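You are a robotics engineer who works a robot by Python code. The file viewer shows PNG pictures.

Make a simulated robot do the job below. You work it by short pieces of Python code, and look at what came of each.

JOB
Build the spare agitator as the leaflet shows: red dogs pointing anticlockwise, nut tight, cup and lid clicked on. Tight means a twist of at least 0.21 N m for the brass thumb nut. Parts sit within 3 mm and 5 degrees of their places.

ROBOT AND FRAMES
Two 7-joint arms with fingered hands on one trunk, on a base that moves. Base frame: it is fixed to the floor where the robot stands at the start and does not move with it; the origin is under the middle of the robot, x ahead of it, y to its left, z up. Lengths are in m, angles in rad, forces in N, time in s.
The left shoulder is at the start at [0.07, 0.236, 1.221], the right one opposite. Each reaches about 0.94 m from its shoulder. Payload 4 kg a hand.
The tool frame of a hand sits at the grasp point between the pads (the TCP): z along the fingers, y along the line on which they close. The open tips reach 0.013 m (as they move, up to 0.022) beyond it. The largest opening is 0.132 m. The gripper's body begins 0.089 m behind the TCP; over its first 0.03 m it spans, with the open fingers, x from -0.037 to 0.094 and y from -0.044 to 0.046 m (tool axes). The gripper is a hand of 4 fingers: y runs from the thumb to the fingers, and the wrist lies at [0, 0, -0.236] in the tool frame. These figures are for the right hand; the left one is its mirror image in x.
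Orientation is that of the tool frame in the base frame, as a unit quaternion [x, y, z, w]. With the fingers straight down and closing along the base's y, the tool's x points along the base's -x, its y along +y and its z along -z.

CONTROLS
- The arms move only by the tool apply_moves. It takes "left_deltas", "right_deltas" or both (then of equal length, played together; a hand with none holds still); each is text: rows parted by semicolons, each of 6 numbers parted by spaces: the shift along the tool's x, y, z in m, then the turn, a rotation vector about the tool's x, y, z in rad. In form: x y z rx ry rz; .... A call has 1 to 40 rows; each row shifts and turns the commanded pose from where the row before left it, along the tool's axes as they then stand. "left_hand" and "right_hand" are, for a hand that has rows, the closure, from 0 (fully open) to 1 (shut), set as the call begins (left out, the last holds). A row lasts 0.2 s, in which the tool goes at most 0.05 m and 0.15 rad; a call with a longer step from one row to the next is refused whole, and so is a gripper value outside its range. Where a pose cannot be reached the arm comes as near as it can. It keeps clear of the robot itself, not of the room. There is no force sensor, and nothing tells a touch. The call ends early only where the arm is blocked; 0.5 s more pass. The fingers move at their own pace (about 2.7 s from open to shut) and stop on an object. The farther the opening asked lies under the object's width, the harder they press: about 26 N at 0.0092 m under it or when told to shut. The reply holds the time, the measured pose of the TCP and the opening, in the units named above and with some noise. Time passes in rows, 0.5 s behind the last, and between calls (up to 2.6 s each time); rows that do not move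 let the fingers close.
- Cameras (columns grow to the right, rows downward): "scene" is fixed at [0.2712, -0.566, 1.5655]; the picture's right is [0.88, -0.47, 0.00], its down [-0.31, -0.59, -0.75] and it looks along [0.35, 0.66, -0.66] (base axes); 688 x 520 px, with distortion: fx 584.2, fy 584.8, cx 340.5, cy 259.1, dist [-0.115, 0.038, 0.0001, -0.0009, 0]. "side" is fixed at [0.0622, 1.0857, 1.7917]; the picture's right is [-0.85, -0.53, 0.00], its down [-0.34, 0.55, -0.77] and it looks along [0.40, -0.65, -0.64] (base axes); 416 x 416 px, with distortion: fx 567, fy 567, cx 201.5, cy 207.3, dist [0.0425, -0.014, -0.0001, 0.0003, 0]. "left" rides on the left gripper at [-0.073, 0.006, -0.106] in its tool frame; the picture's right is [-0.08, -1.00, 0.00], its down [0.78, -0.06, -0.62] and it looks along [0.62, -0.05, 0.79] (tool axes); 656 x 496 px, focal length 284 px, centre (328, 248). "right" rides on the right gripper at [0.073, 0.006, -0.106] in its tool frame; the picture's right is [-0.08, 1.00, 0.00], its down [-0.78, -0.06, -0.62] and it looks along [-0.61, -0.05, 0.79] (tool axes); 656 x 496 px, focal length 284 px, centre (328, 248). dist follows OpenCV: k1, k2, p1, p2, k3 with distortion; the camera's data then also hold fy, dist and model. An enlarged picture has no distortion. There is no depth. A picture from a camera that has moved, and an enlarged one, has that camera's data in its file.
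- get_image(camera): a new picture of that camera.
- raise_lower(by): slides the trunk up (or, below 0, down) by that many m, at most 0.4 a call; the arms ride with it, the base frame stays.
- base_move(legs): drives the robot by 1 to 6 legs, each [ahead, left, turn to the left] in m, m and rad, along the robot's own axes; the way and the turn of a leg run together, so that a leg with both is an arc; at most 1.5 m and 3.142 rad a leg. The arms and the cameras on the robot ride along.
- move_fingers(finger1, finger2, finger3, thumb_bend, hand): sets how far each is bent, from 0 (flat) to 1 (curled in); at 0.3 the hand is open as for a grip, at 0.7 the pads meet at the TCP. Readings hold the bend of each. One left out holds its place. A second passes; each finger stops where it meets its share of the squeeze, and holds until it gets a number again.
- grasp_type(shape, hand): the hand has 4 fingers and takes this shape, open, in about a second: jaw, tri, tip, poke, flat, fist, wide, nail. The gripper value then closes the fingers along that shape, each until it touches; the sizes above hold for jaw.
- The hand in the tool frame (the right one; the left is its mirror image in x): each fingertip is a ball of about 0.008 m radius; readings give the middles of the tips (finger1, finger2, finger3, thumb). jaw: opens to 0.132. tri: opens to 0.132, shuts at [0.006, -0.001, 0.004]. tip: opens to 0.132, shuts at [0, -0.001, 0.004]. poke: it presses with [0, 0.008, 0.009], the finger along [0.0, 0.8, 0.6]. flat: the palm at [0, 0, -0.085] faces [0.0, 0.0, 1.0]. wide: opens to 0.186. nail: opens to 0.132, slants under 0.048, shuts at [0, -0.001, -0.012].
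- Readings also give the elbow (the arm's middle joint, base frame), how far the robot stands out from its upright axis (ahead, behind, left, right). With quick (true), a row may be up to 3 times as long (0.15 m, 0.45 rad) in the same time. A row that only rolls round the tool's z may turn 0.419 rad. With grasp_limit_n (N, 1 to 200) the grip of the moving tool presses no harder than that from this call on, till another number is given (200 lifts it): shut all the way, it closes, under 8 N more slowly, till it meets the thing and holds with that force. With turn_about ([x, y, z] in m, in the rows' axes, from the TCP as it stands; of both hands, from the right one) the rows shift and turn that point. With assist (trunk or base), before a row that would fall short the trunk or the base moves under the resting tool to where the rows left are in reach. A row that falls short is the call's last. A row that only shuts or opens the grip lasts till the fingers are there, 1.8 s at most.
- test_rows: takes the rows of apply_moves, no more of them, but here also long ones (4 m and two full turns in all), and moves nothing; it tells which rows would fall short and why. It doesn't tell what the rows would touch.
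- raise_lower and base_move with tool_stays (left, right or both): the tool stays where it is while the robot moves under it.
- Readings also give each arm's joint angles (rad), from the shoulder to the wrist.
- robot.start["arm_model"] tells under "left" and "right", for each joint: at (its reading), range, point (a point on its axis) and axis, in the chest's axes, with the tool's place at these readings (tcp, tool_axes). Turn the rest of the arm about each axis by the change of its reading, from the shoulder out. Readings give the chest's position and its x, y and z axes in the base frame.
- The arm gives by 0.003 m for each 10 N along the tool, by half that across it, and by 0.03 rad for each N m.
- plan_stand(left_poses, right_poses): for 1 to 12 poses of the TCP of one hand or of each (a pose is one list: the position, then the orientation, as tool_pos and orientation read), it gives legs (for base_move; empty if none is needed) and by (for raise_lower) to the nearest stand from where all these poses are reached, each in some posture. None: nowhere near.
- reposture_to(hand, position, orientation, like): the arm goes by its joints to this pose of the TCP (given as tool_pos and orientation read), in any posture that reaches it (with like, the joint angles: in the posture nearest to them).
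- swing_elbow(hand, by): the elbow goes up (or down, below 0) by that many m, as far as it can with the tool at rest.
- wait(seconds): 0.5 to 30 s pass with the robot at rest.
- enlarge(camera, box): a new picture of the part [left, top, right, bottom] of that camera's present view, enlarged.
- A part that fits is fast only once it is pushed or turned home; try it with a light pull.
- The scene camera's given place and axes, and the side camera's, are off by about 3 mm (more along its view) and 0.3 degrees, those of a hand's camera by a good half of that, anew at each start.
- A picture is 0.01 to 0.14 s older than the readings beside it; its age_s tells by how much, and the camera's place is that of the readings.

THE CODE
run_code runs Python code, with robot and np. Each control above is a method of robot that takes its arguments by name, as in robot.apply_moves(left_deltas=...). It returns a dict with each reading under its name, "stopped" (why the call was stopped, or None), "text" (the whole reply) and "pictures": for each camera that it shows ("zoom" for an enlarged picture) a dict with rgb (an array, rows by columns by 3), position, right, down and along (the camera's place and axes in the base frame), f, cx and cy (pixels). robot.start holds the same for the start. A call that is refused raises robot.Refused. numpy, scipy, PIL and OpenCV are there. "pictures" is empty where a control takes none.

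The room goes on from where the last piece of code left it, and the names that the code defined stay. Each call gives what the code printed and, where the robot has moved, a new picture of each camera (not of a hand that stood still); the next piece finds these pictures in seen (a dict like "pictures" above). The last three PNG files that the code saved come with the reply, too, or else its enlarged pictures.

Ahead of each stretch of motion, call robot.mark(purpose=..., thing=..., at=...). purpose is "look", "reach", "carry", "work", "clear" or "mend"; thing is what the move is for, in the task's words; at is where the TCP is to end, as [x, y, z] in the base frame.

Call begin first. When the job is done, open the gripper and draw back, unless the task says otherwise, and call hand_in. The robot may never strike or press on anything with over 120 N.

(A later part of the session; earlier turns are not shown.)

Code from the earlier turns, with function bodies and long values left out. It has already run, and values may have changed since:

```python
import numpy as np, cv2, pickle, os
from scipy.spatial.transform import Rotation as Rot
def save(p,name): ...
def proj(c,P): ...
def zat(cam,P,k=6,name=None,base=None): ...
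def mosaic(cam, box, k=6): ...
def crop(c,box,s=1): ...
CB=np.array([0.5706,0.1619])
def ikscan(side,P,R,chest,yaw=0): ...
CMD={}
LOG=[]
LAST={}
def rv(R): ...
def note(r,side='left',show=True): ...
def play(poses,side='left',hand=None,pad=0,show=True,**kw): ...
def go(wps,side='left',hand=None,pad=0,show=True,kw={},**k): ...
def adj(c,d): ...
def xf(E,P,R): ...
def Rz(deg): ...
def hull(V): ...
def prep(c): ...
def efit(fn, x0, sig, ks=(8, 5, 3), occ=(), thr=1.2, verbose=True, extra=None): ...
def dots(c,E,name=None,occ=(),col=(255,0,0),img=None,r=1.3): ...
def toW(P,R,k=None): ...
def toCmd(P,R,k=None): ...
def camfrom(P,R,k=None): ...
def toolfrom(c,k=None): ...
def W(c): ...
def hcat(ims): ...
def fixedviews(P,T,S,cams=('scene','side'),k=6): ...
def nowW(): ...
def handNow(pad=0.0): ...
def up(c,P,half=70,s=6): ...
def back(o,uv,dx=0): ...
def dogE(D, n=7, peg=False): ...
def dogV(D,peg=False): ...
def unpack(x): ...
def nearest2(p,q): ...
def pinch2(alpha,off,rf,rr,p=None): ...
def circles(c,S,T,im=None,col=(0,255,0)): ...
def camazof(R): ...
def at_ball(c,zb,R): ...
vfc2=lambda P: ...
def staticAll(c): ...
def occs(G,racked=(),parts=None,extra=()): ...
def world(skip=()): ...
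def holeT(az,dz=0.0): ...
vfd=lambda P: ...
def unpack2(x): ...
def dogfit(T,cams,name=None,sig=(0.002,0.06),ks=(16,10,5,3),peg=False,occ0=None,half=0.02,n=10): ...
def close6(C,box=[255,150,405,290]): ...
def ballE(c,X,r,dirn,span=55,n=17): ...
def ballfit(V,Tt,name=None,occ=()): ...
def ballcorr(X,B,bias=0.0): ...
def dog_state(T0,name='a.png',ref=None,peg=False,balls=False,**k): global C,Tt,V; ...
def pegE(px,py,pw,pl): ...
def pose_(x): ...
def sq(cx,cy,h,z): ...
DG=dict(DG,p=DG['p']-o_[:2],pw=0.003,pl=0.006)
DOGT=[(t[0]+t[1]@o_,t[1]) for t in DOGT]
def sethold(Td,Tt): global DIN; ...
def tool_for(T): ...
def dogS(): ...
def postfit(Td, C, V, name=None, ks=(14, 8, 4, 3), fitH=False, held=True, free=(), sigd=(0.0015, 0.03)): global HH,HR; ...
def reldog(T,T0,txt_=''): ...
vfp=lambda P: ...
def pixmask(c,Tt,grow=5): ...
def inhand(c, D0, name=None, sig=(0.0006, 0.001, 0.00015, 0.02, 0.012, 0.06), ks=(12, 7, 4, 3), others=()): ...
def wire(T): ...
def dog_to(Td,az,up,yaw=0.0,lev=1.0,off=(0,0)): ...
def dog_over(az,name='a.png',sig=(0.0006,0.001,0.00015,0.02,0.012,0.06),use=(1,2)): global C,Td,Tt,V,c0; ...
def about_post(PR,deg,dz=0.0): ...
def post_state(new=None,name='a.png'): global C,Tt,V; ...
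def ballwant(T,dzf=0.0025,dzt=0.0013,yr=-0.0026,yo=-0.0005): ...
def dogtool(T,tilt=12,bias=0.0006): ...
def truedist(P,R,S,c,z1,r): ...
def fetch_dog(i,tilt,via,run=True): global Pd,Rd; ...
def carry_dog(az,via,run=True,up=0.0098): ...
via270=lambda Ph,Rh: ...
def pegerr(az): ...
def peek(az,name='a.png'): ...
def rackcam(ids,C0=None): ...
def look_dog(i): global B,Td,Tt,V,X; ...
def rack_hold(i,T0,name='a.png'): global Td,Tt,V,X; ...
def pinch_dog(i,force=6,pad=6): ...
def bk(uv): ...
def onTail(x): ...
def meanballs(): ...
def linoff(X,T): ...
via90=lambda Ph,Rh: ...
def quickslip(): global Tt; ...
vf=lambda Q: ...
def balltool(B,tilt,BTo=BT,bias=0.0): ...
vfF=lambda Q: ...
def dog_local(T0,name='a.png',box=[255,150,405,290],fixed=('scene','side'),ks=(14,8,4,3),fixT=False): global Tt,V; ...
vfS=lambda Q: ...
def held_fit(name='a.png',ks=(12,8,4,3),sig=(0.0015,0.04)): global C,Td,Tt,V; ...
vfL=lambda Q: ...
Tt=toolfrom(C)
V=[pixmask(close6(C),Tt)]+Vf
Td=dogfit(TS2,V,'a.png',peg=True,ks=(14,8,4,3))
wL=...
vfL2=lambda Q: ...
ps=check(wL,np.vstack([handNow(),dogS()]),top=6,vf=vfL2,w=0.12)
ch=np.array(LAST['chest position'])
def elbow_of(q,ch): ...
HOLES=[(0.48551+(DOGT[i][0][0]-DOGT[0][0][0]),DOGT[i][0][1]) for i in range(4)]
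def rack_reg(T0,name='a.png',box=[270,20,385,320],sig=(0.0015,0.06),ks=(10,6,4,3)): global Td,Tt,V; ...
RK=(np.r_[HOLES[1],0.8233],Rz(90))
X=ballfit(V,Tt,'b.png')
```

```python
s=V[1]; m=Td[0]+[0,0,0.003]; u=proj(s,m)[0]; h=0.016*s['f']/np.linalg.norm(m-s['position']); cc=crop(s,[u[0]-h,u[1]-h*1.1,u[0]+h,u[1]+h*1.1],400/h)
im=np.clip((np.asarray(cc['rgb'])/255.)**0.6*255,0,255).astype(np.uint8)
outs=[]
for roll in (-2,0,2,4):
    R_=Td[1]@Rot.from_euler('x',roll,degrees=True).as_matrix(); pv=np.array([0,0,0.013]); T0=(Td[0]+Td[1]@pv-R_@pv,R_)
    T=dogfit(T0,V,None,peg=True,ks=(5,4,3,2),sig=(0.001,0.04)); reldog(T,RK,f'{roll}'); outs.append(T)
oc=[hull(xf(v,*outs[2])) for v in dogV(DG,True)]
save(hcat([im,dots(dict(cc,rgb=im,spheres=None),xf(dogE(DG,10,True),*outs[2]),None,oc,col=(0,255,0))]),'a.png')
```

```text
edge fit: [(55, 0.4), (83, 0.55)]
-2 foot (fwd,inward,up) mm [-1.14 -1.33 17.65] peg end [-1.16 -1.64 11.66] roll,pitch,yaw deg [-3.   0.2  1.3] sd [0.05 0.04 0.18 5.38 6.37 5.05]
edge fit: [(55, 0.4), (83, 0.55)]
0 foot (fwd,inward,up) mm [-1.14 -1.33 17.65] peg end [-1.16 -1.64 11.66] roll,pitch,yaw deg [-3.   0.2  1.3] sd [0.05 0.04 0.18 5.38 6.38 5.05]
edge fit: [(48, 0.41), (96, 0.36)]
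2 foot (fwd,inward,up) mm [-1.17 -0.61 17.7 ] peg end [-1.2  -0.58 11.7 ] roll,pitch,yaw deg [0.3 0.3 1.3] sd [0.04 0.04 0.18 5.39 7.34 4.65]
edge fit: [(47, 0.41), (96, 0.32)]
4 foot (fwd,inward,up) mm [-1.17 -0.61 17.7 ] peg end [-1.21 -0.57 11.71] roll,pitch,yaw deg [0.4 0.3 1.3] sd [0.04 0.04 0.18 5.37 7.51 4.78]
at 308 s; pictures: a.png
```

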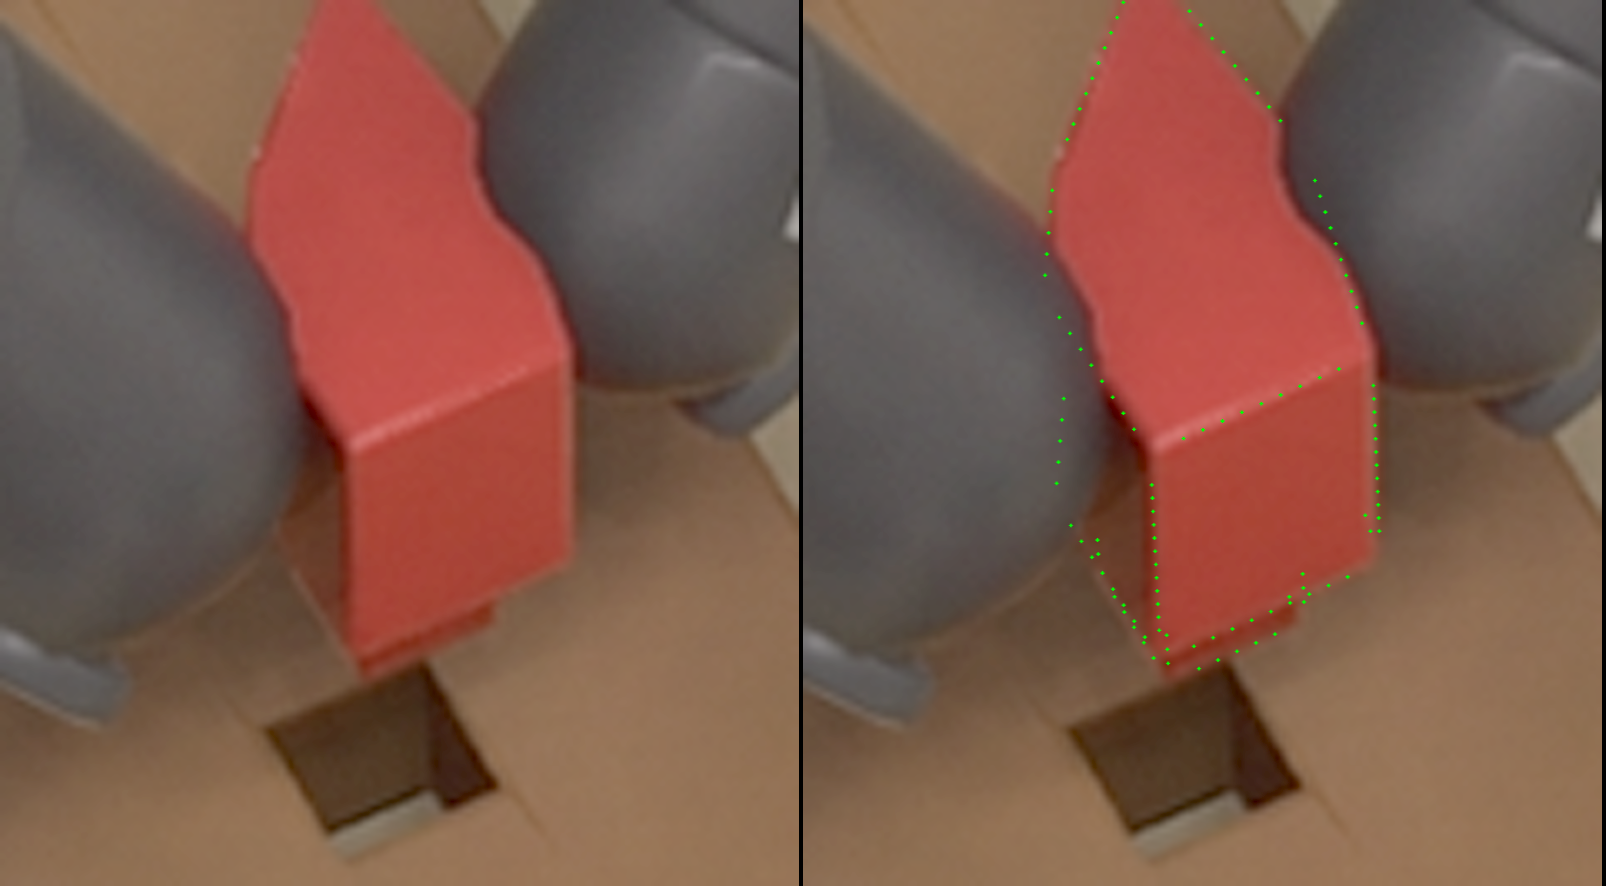

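```python
Td=outs[3]; sethold(Td,Tt)
def dog_toH(Td,H,up,yaw=0.0,lev=1.0,off=(0,0)):
    e=rv(H[1].T@Td[1]); e[:2]*=(1-lev); e[2]=np.radians(yaw); Rd=H[1]@Rot.from_rotvec(e).as_matrix()
    pe=np.array([0,0,-DG['pl']]); Pd=H[0]+H[1]@np.array([off[0],off[1],up])-Rd@pe
    Q=Rd@Td[1].T; P,R=toW(*CMD['left']); return toCmd(Pd+Q@(P-Td[0]),Q@R)
w=dog_toH(Td,RK,0.0025,yaw=0.3,lev=0.0,off=(-0.0003,-0.0001))
go([w],v=0.004)
rack_reg((lambda t:(t[0]+t[1]@DIN[0],t[1]@DIN[1]))((Tt[0]+(w[0]-LOG[-2]['cmd'][0]),w[1]@LOG[-2]['cmd'][1].T@Tt[1])),sig=(0.001,0.015)); reldog(Td,RK)
```

```text
t 308.7 stopped None pos [ 0.4879 -0.068   0.8453] err mm [ 1.4 -2.   2.2] mrad [ 1.  6. 10.] grip 0.0072 q [ 0.34  0.45 -0.95  1.6  -0.96 -0.56  1.9 ] chest [0.1115, -0.0516, 1.4477]
edge fit: [(46, 0.66)]
tool [ 0.487  -0.0671  0.8462] off cmd [-0.1  0.2  0.4]
edge fit: [(51, 0.12)]
scene shift [-0.05  0.17  0.06]
edge fit: [(23, 0.36), (89, 0.24)]
 foot (fwd,inward,up) mm [ 0.08 -1.21  9.08] peg end [ 0.1  -1.26  3.08] roll,pitch,yaw deg [-0.5 -0.2  0.9] sd [ 0.06  0.13  0.27 10.34  6.44  5.69]
at 309 s; pictures: scene, left, side, a.png
```

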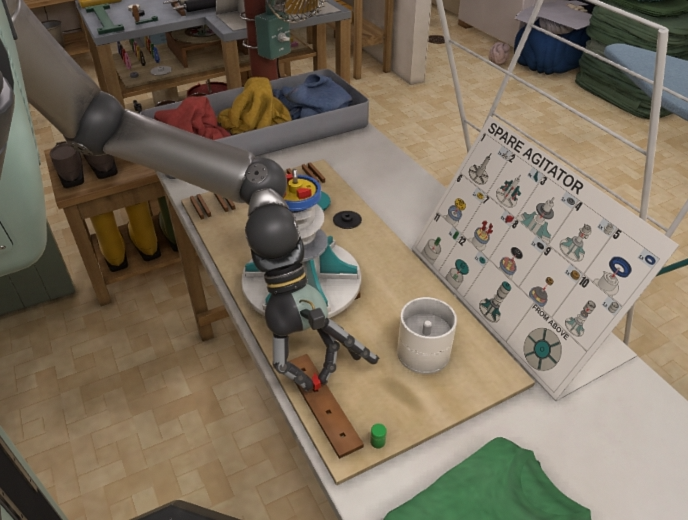

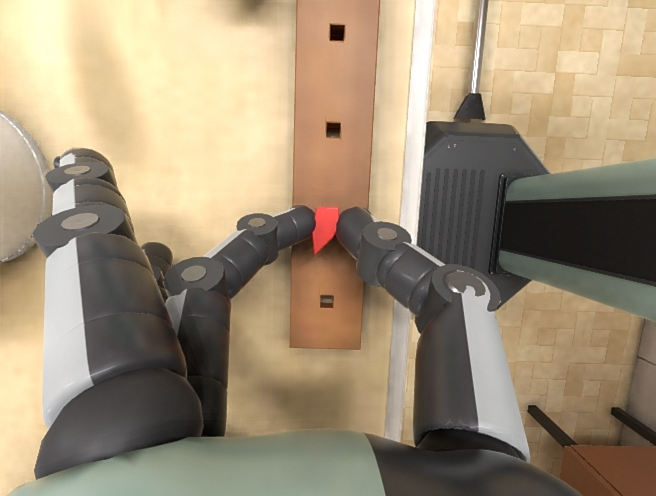

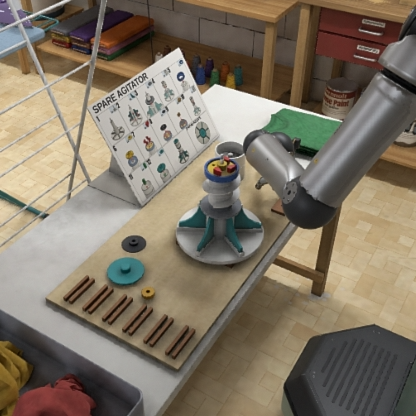

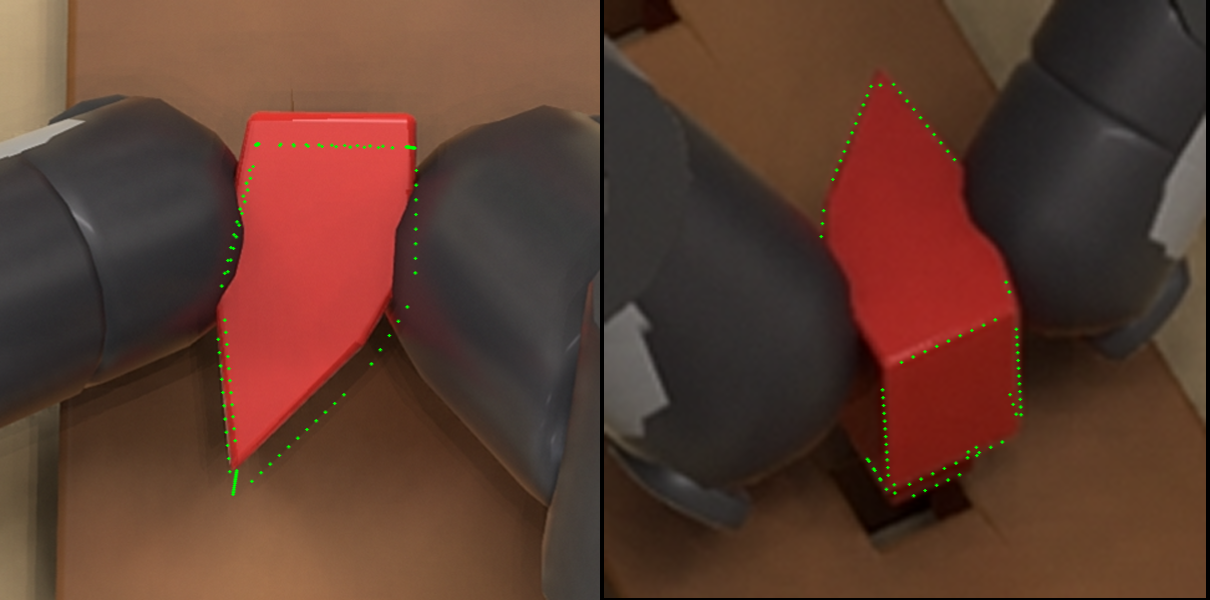

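```python
r=robot.wait(seconds=0.5); note(r)
T0=Td; rack_reg(T0,sig=(0.001,0.015)); reldog(Td,RK)
c=V[0]; E=np.vstack([sq(x,y,0.00352,0.8233) for x,y in HOLES]); im=dots(c,E,None,col=(0,255,0)); save(cv2.resize(im,None,fx=0.6,fy=0.6,interpolation=cv2.INTER_AREA),'b.png')
s=zat('side',np.array([0.52,0.1,1.05]),k=4); s2=zat('scene',np.array([0.52,0.1,1.05]),k=4); save(hcat([np.asarray(s['rgb']),np.asarray(s2['rgb'])]),'c.png')
```

```text
t 309.2 stopped None pos [ 0.4877 -0.0681  0.8451] err mm [ 1.2 -2.1  2. ] mrad [2. 7. 8.] grip 0.0072 q [ 0.34  0.45 -0.95  1.6  -0.96 -0.56  1.9 ] chest [0.1115, -0.0517, 1.4477]
edge fit: [(45, 0.73)]
tool [ 0.4868 -0.0675  0.8466] off cmd [-0.1 -0.1  1. ]
edge fit: [(52, 0.14)]
scene shift [0.01 0.12 0.05]
edge fit: [(22, 0.31), (89, 0.25)]
 foot (fwd,inward,up) mm [-0.13 -1.03  9.  ] peg end [-0.08 -1.08  3.  ] roll,pitch,yaw deg [-0.5 -0.4  0.8] sd [ 0.07  0.13  0.27 10.33  6.6   6.42]
at 309 s; pictures: scene, side, a.png, b.png, c.png
```

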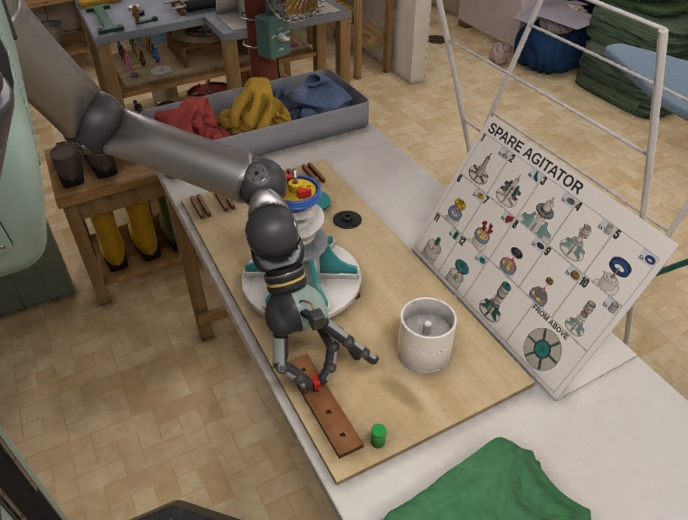

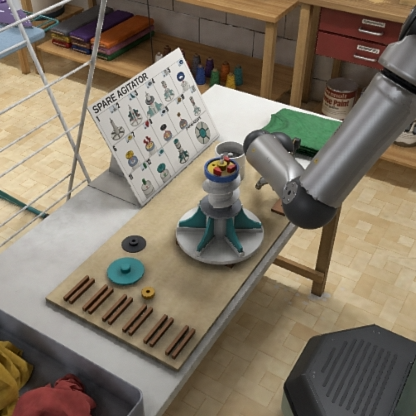

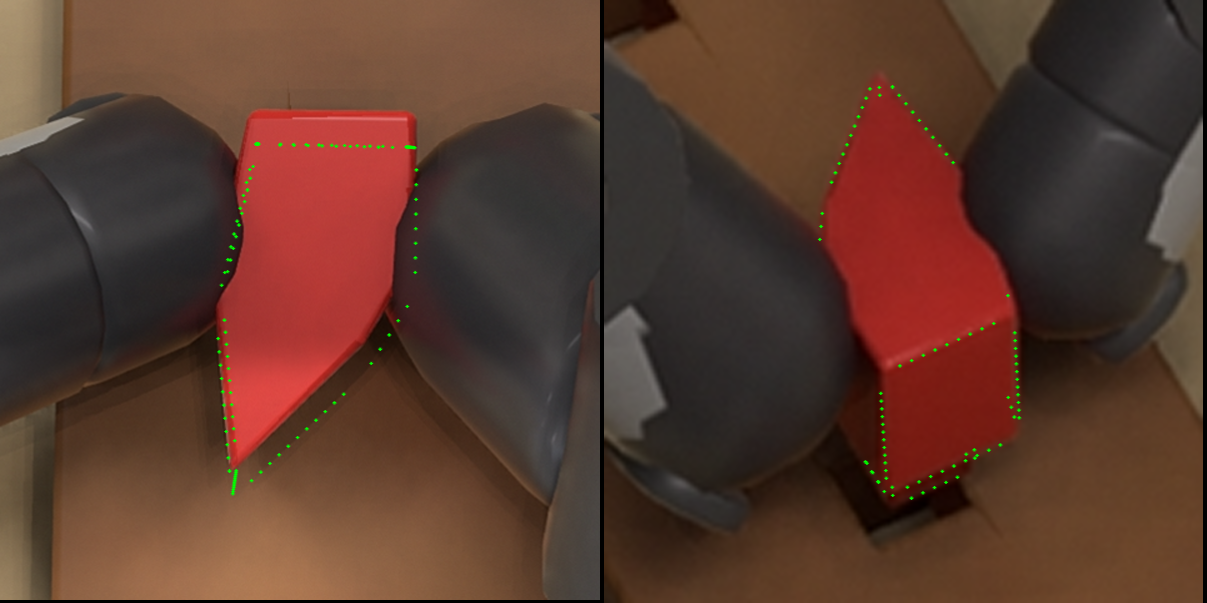

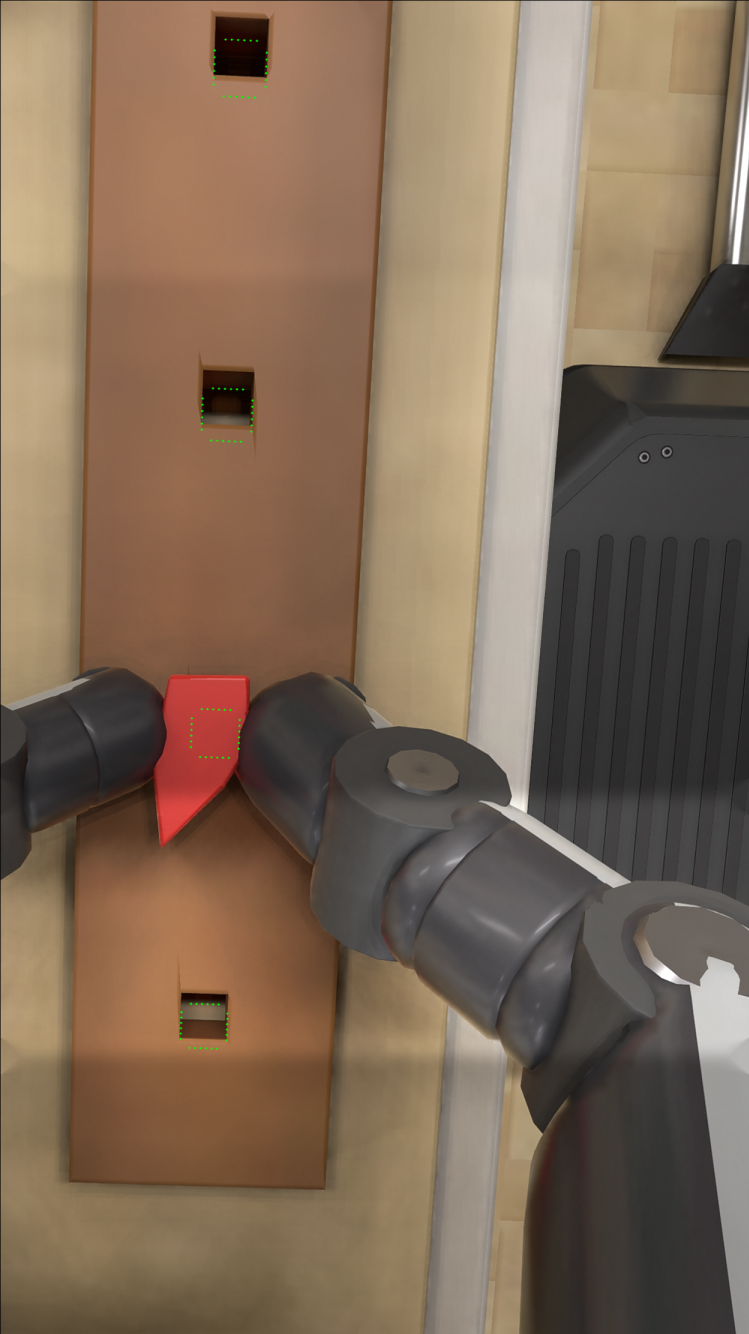

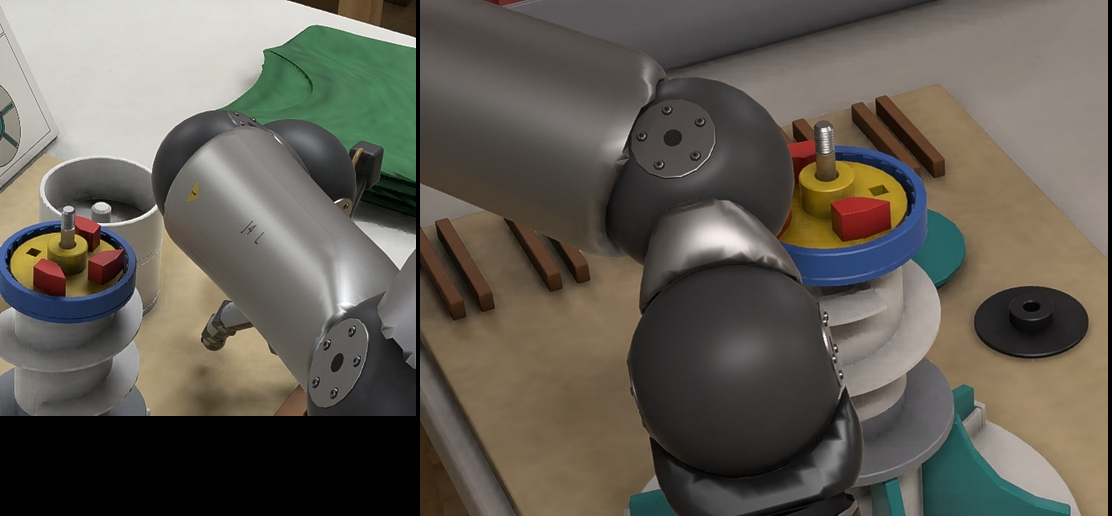

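```python
def rack_reg(T0,name='a.png',box=[270,20,385,360],sig=(0.0015,0.06),ks=(10,6,4,3),hide=()):
    global Td,Tt,V
    Tn=nowW(); c=dict(mosaic('left',box,k=6)); prep(c); c.update(camfrom(*Tn)); c=pixmask(c,Tn)
    E=np.vstack([sq(x,y,0.00352,0.8233) for x,y in HOLES]); oc=[hull(xf(v,*T0))+[0,0,0,-0.001] for v in dogV(DG,True)]
    s=fixedviews(T0[0]-[0,0.01,0],Tt,handNow(),cams=('scene',))[0]; s=dict(s,spheres=np.c_[s['spheres'][:,:3],s['spheres'][:,3]-0.0015])
    x=efit(lambda x:[(adj(s,np.r_[x,0,0,0]),E)],np.zeros(3),[0.0005]*3,(6,4,3),oc); print('scene shift',(x*1000).round(2)); s=adj(s,np.r_[x,0,0,0])
    bestx=None
    for dy in (-0.003,-0.0015,0,0.0015,0.003):
        x=efit(lambda x:[(adj(c,x),E)],np.array([0,dy,0,0,0,0]),[0.0015]*3+[0.003]*3,(14,8,4,3),oc,verbose=False); r=efit.res[0]; sc=np.exp(-0.5*(r/0.8)**2).sum()
        if bestx is None or sc>bestx[0]: bestx=(sc,x,len(r))
    print('reg',bestx); c=adj(c,bestx[1]); Tt=toolfrom(c); print('tool',Tt[0],'off read',((Tt[0]-Tn[0])*1000).round(1))
    V=[c,s]; Td=dogfit((Tt[0]+Tt[1]@DIN[0],Tt[1]@DIN[1]),V,name,peg=True,ks=ks,sig=sig)
sethold(outs[3],(np.array([0.4865,-0.0663,0.8536]),toW(*LOG[-3]['cmd'])[1]))
rack_reg(Td,sig=(0.001,0.015),ks=(12,8,4,3)); reldog(Td,RK)
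c=V[0]; im=dots(c,E,None,col=(0,255,0)); save(cv2.resize(im,None,fx=0.5,fy=0.5,interpolation=cv2.INTER_AREA),'b.png')
```

```text
edge fit: [(52, 0.16)]
scene shift [0.01 0.12 0.05]
reg (np.float64(56.19675978645844), array([-0.0001,  0.0018, -0.0002,  0.0006,  0.    ,  0.0032]), 72)
tool [ 0.4868 -0.0655  0.8454] off read [-0.1  1.9 -0.2]
edge fit: [(51, 0.38), (85, 0.59)]
 foot (fwd,inward,up) mm [-0.39 -1.58  9.33] peg end [-0.41 -1.89  3.34] roll,pitch,yaw deg [-2.9  0.2  0.8] sd [0.05 0.04 0.19 5.26 7.28 4.78]
at 309 s; pictures: a.png, b.png
```

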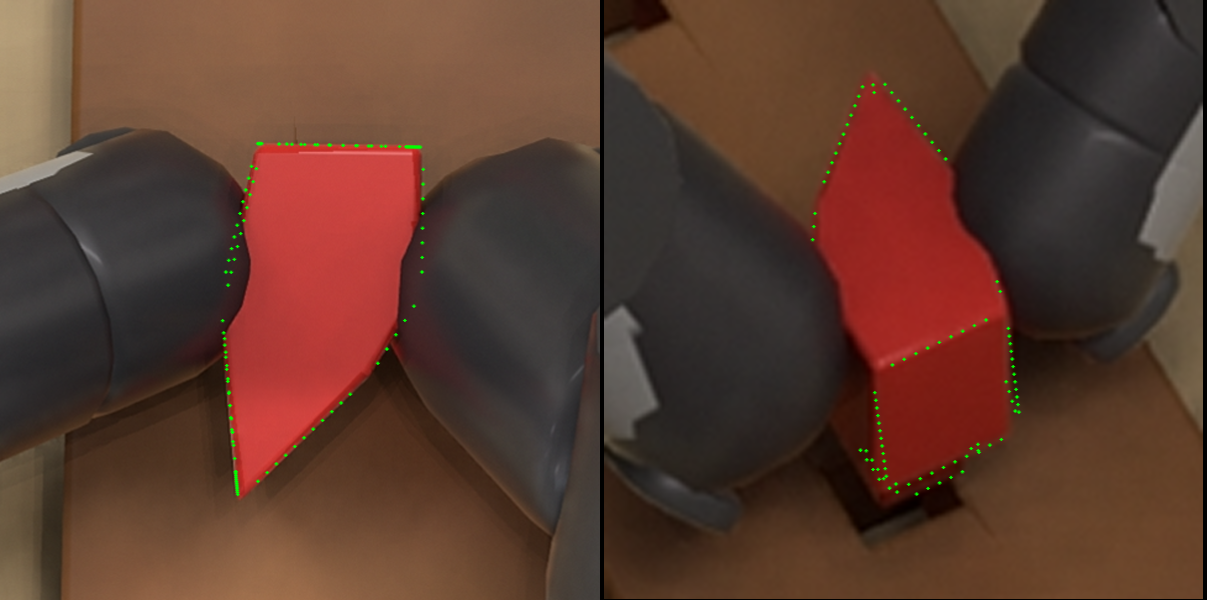

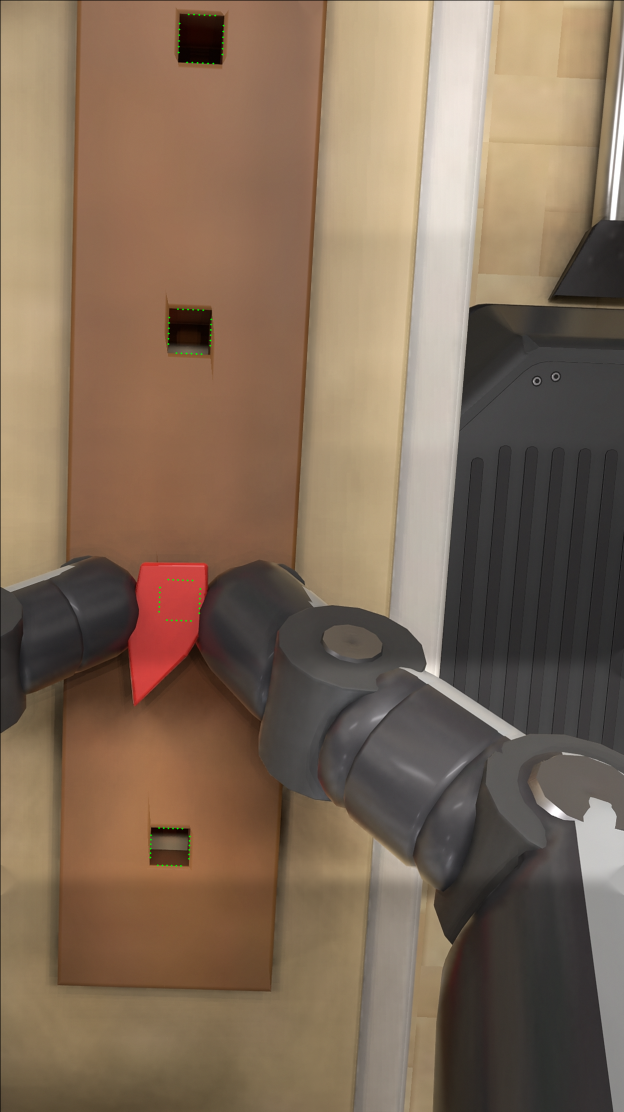

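```python
def refit_roll(rolls=(0,3)):
    global Td
    o=[]
    for roll in rolls:
        R_=Td[1]@Rot.from_euler('x',roll,degrees=True).as_matrix(); pv=np.array([0,0,0.013]); T0=(Td[0]+Td[1]@pv-R_@pv,R_)
        T=dogfit(T0,V,None,peg=True,ks=(5,4,3,2),sig=(0.001,0.04)); o.append((np.exp(-0.5*(np.concatenate(efit.res)/0.6)**2).sum(),T))
    Td=max(o,key=lambda a:a[0])[1]; sethold(Td,Tt); reldog(Td,RK)
refit_roll()
P,R=CMD['left']; play([(P+[-0.0006,0.0002,-0.001],R),(P+[-0.0009,0.0003,-0.002],R)])
rack_reg(Td,sig=(0.001,0.005),ks=(12,8,4,3)); refit_roll()
```

```text
edge fit: [(48, 0.4), (81, 0.47)]
edge fit: [(45, 0.54), (86, 0.34)]
 foot (fwd,inward,up) mm [-0.42 -0.86  9.36] peg end [-0.45 -0.81  3.36] roll,pitch,yaw deg [0.5 0.3 0.8] sd [0.05 0.04 0.18 5.44 8.24 4.95]
t 310.1 stopped None pos [ 0.4859 -0.0663  0.8416] err mm [ 0.3 -0.6  0.5] mrad [4. 6. 1.] grip 0.0072 q [ 0.34  0.45 -0.95  1.59 -0.96 -0.56  1.89] chest [0.1116, -0.0516, 1.4477]
edge fit: [(53, 0.13)]
scene shift [-0.    0.11  0.05]
reg (np.float64(51.86186067083153), array([-0.    ,  0.001 ,  0.0003, -0.0006,  0.    ,  0.0001]), 66)
tool [ 0.4852 -0.065   0.8427] off read [-0.   0.9  0.3]
edge fit: [(51, 0.53), (89, 0.33)]
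edge fit: [(45, 0.49), (88, 0.31)]
edge fit: [(42, 0.21), (82, 0.33)]
 foot (fwd,inward,up) mm [0.15 1.23 6.79] peg end [0.13 1.58 0.8 ] roll,pitch,yaw deg [3.4 0.2 1.6] sd [0.05 0.04 0.18 5.52 7.79 4.43]
at 310 s; pictures: scene, side, a.png
```

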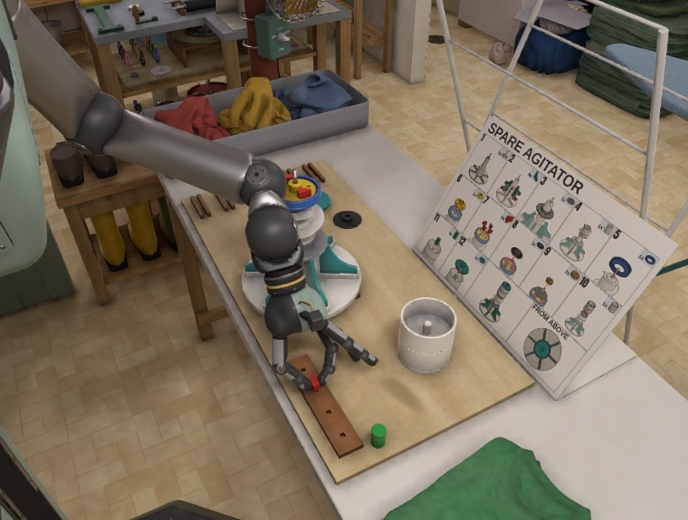

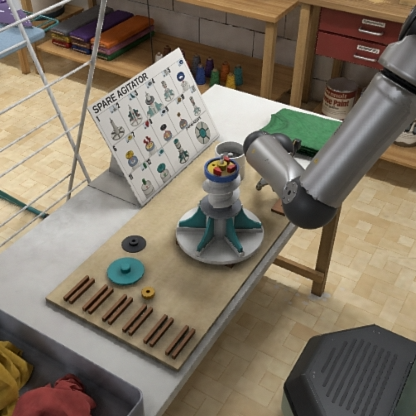

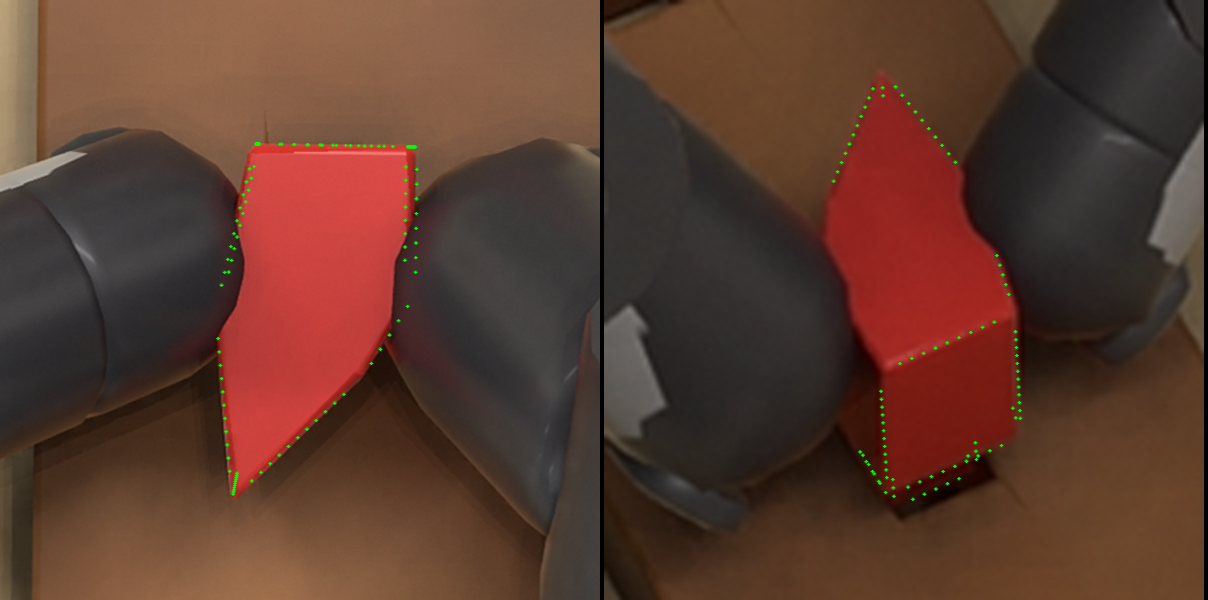

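```python
s=V[1]; m=Td[0]+[0,0,0.001]; u=proj(s,m)[0]; h=0.013*s['f']/np.linalg.norm(m-s['position']); cc=crop(s,[u[0]-h,u[1]-h*1.2,u[0]+h,u[1]+h*1.0],320/h)
im=np.clip((np.asarray(cc['rgb'])/255.)**0.55*255,0,255).astype(np.uint8); ims=[im]
for roll in (-3,0):
    R_=Td[1]@Rot.from_euler('x',roll,degrees=True).as_matrix(); pv=np.array([0,0,0.013]); T=(Td[0]+Td[1]@pv-R_@pv,R_); reldog(T,RK)
    oc=[hull(xf(v,*T)) for v in dogV(DG,True)]
    i2=dots(dict(cc,rgb=im,spheres=None),xf(dogE(DG,10,True),*T),None,oc,col=(0,255,0)); ims.append(dots(dict(cc,spheres=None),sq(*HOLES[1],0.00352,0.8233),None,(),col=(0,255,255),img=i2))
save(hcat(ims),'a.png')
```

```text
foot (fwd,inward,up) mm [0.17 0.55 6.77] peg end [0.15 0.58 0.77] roll,pitch,yaw deg [0.4 0.1 1.6] sd [0.05 0.04 0.18 5.52 7.79 4.43]
 foot (fwd,inward,up) mm [0.15 1.23 6.79] peg end [0.13 1.58 0.8 ] roll,pitch,yaw deg [3.4 0.2 1.6] sd [0.05 0.04 0.18 5.52 7.79 4.43]
at 310 s; pictures: a.png
```

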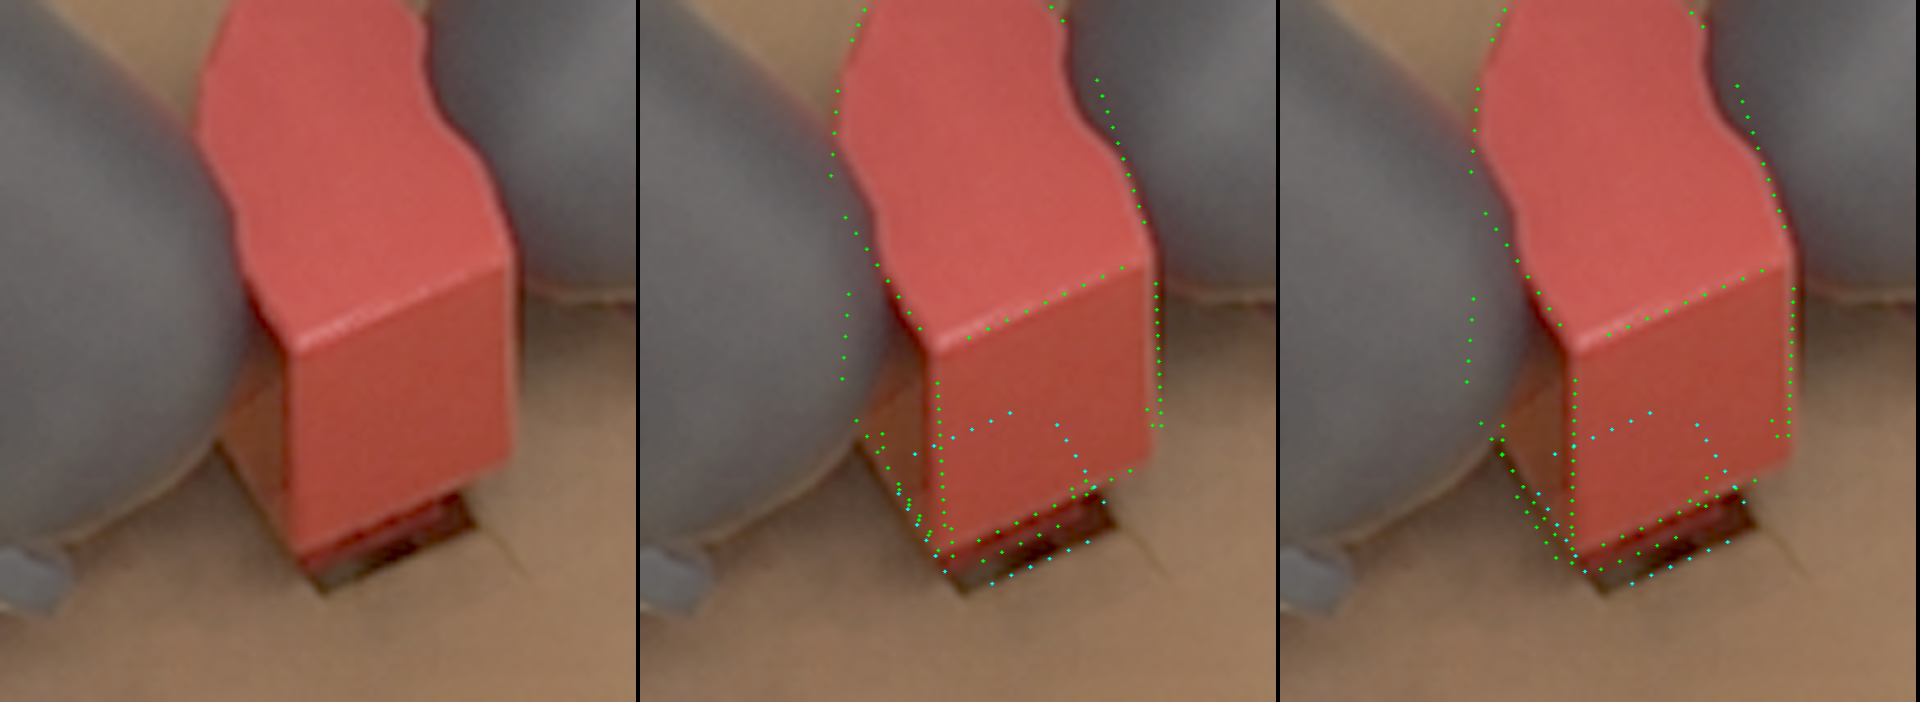

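```python
P,R=CMD['left']; play([(P+[0.0001,0,-0.0008],R),(P+[0.00015,0,-0.002],R),(P+[0.00015,0,-0.0035],R),(P+[0.00015,0,-0.005],R)])
rack_reg(Td,sig=(0.001,0.02),ks=(12,8,4,3)); reldog(Td,RK); X=ballfit(V,Tt); print('balls in dog frame',((X-Td[0])@Td[1]*1000).round(1))
```

```text
t 311.3 stopped None pos [ 0.4855 -0.0656  0.8373] err mm [-0.2  0.1  1.2] mrad [ 4.  6. -0.] grip 0.0072 q [ 0.33  0.45 -0.95  1.57 -0.95 -0.55  1.88] chest [0.1114, -0.0517, 1.4477]
edge fit: [(54, 0.19)]
scene shift [-0.01  0.18  0.07]
reg (np.float64(47.55906824880106), array([ 0.0006,  0.001 ,  0.0003, -0.0009, -0.0003,  0.0009]), 60)
tool [ 0.4856 -0.0645  0.8383] off read [0.6 0.9 0.3]
edge fit: [(58, 0.62), (88, 0.4)]
 foot (fwd,inward,up) mm [0.64 1.04 2.49] peg end [ 0.63  1.56 -3.48] roll,pitch,yaw deg [ 5.  -0.   2.5] sd [0.05 0.05 0.2  6.32 7.81 4.28]
edge fit: [(23, 1.22), (23, 0.51)]
balls [[ 0.4981 -0.0667  0.8354]
 [ 0.4717 -0.0652  0.8348]] r [0.0084 0.0099] tool frame [[  0.1  12.5   3.7]
 [  0.5 -14.    3.4]]
balls in dog frame [[  1.3 -13.   10.8]
 [  3.9  13.2   7.9]]
at 311 s; pictures: scene, left, side, a.png
```

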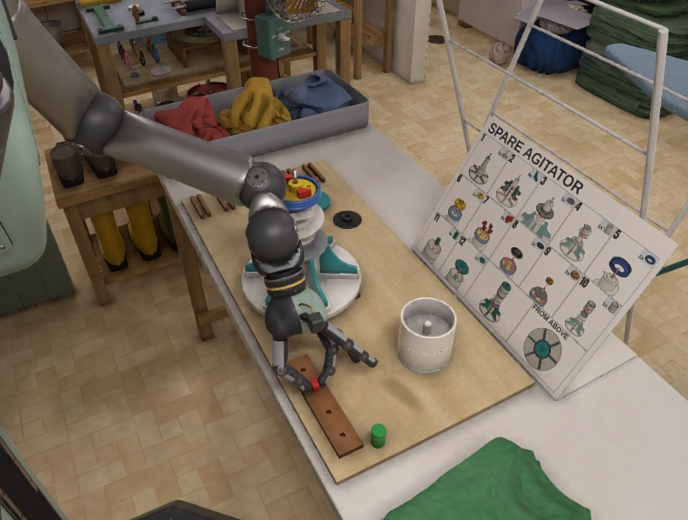

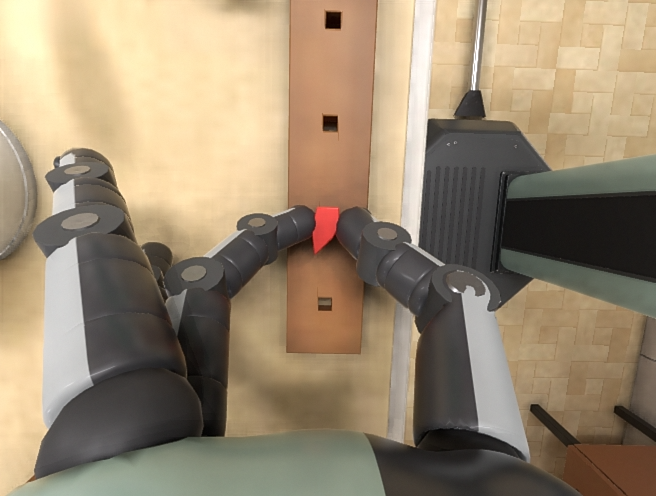

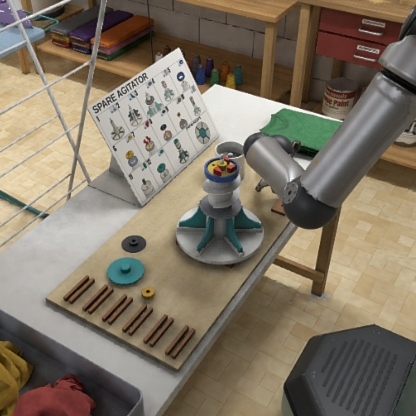

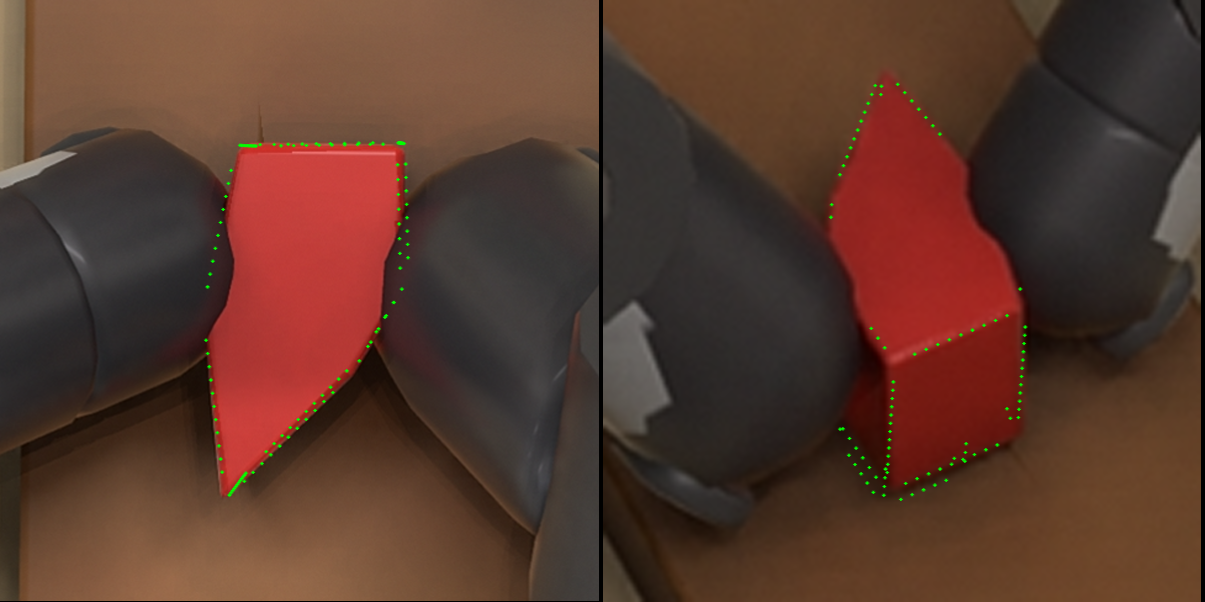

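```python
P,R=CMD['left']; robot.mark(purpose='clear',thing='red dog (in the rack hole)',at=(P+[0,0,0.025]).tolist())
play([(P+[0.0001,0,-0.0005],R)],hand=1.0,pad=1,grasp_limit_n=2); P,R=CMD['left']
play([(P,R),(P,R),(P+[0,0,0.001],R),(P+[0,0,0.007],R),(P+[0,0,0.02],R)],hand=0.775,grasp_limit_n=200); print(LAST['left_fingertips'])
DOGT[1]=(RK[0]-[0,0,0.0001],Rz(90))
def rack_free(T0,name='a.png',box=[270,20,385,360],cams=('scene',),ks=(12,8,4,3),sig=(0.0008,0.03),dirs=None):
    global Td,Tt,V
    Tn=nowW(); c=dict(mosaic('left',box,k=6)); prep(c); c.update(camfrom(*Tn)); c=pixmask(c,Tn)
    E=np.vstack([sq(x,y,0.00352,0.8233) for x,y in HOLES]); oc=[hull(xf(v,*T0))+[0,0,0,-0.001] for v in dogV(DG,True)]; Vf=[]
    for s in fixedviews(T0[0],Tn,handNow(),cams=cams):
        s=dict(s,spheres=np.c_[s['spheres'][:,:3],s['spheres'][:,3]-0.0015])
        x=efit(lambda x:[(adj(s,np.r_[x,0,0,0]),E)],np.zeros(3),[0.0003]*3,(6,4,3),oc); print('shift',(x*1000).round(2)); Vf.append(adj(s,np.r_[x,0,0,0]))
    bestx=None
    for dx,dy in [(0,0),(0.002,0),(-0.002,0),(0,0.002),(0,-0.002)]:
        x=efit(lambda x:[(adj(c,x),E)],np.array([dx,dy,0,0,0,0]),[0.0015]*3+[0.003]*3,(14,8,4,3),oc,verbose=False); r=efit.res[0]; sc=np.exp(-0.5*(r/0.8)**2).sum()
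        if bestx is None or sc>bestx[0]: bestx=(sc,x,len(r))
    print('reg',bestx); c=adj(c,bestx[1]); Tt=toolfrom(c); print('tool',Tt[0],'off read',((Tt[0]-Tn[0])*1000).round(1),'off cmd',((Tt[0]-toW(*CMD['left'])[0])*1000).round(1))
    V=[c]+Vf; Td=dogfit(T0,V,name,peg=False,ks=ks,sig=sig); reldog(Td,RK)
rack_free(DOGT[1])
```

```text
t 312.2 stopped None pos [ 0.4856 -0.0659  0.8371] err mm [-0.2 -0.2  1.5] mrad [4. 6. 1.] grip 0.0072 q [ 0.33  0.45 -0.95  1.57 -0.95 -0.55  1.88] chest [0.1113, -0.0516, 1.4477]
t 314.7 stopped None pos [ 0.4857 -0.065   0.8562] err mm [-0.1  0.7  0.6] mrad [ 7.  6. -0.] grip 0.0302 q [ 0.34  0.46 -0.93  1.63 -1.   -0.57  1.94] chest [0.1114, -0.0516, 1.4477]
[[-0.0231, 0.1023, -0.0117], [0.0002, 0.0223, 0.0049], [0.0232, 0.0995, -0.01], [0.0002, -0.0256, 0.0031]]
edge fit: [(48, 0.19)]
shift [0.02 0.11 0.06]
reg (np.float64(59.52739856714592), array([0.0011, 0.0007, 0.0002, 0.    , 0.0006, 0.001 ]), 72)
tool [ 0.4862 -0.0641  0.8572] off read [1.  0.7 0.2] off cmd [0.9 1.3 0.7]
edge fit: [(84, 0.58), (103, 0.43)]
 foot (fwd,inward,up) mm [ 0.44 -0.85  0.5 ] peg end [ 0.42 -1.06 -5.5 ] roll,pitch,yaw deg [-2.   0.3  0.7] sd [0.03 0.04 0.19 6.29 5.48 4.99]
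at 315 s; pictures: scene, left, side, a.png
```

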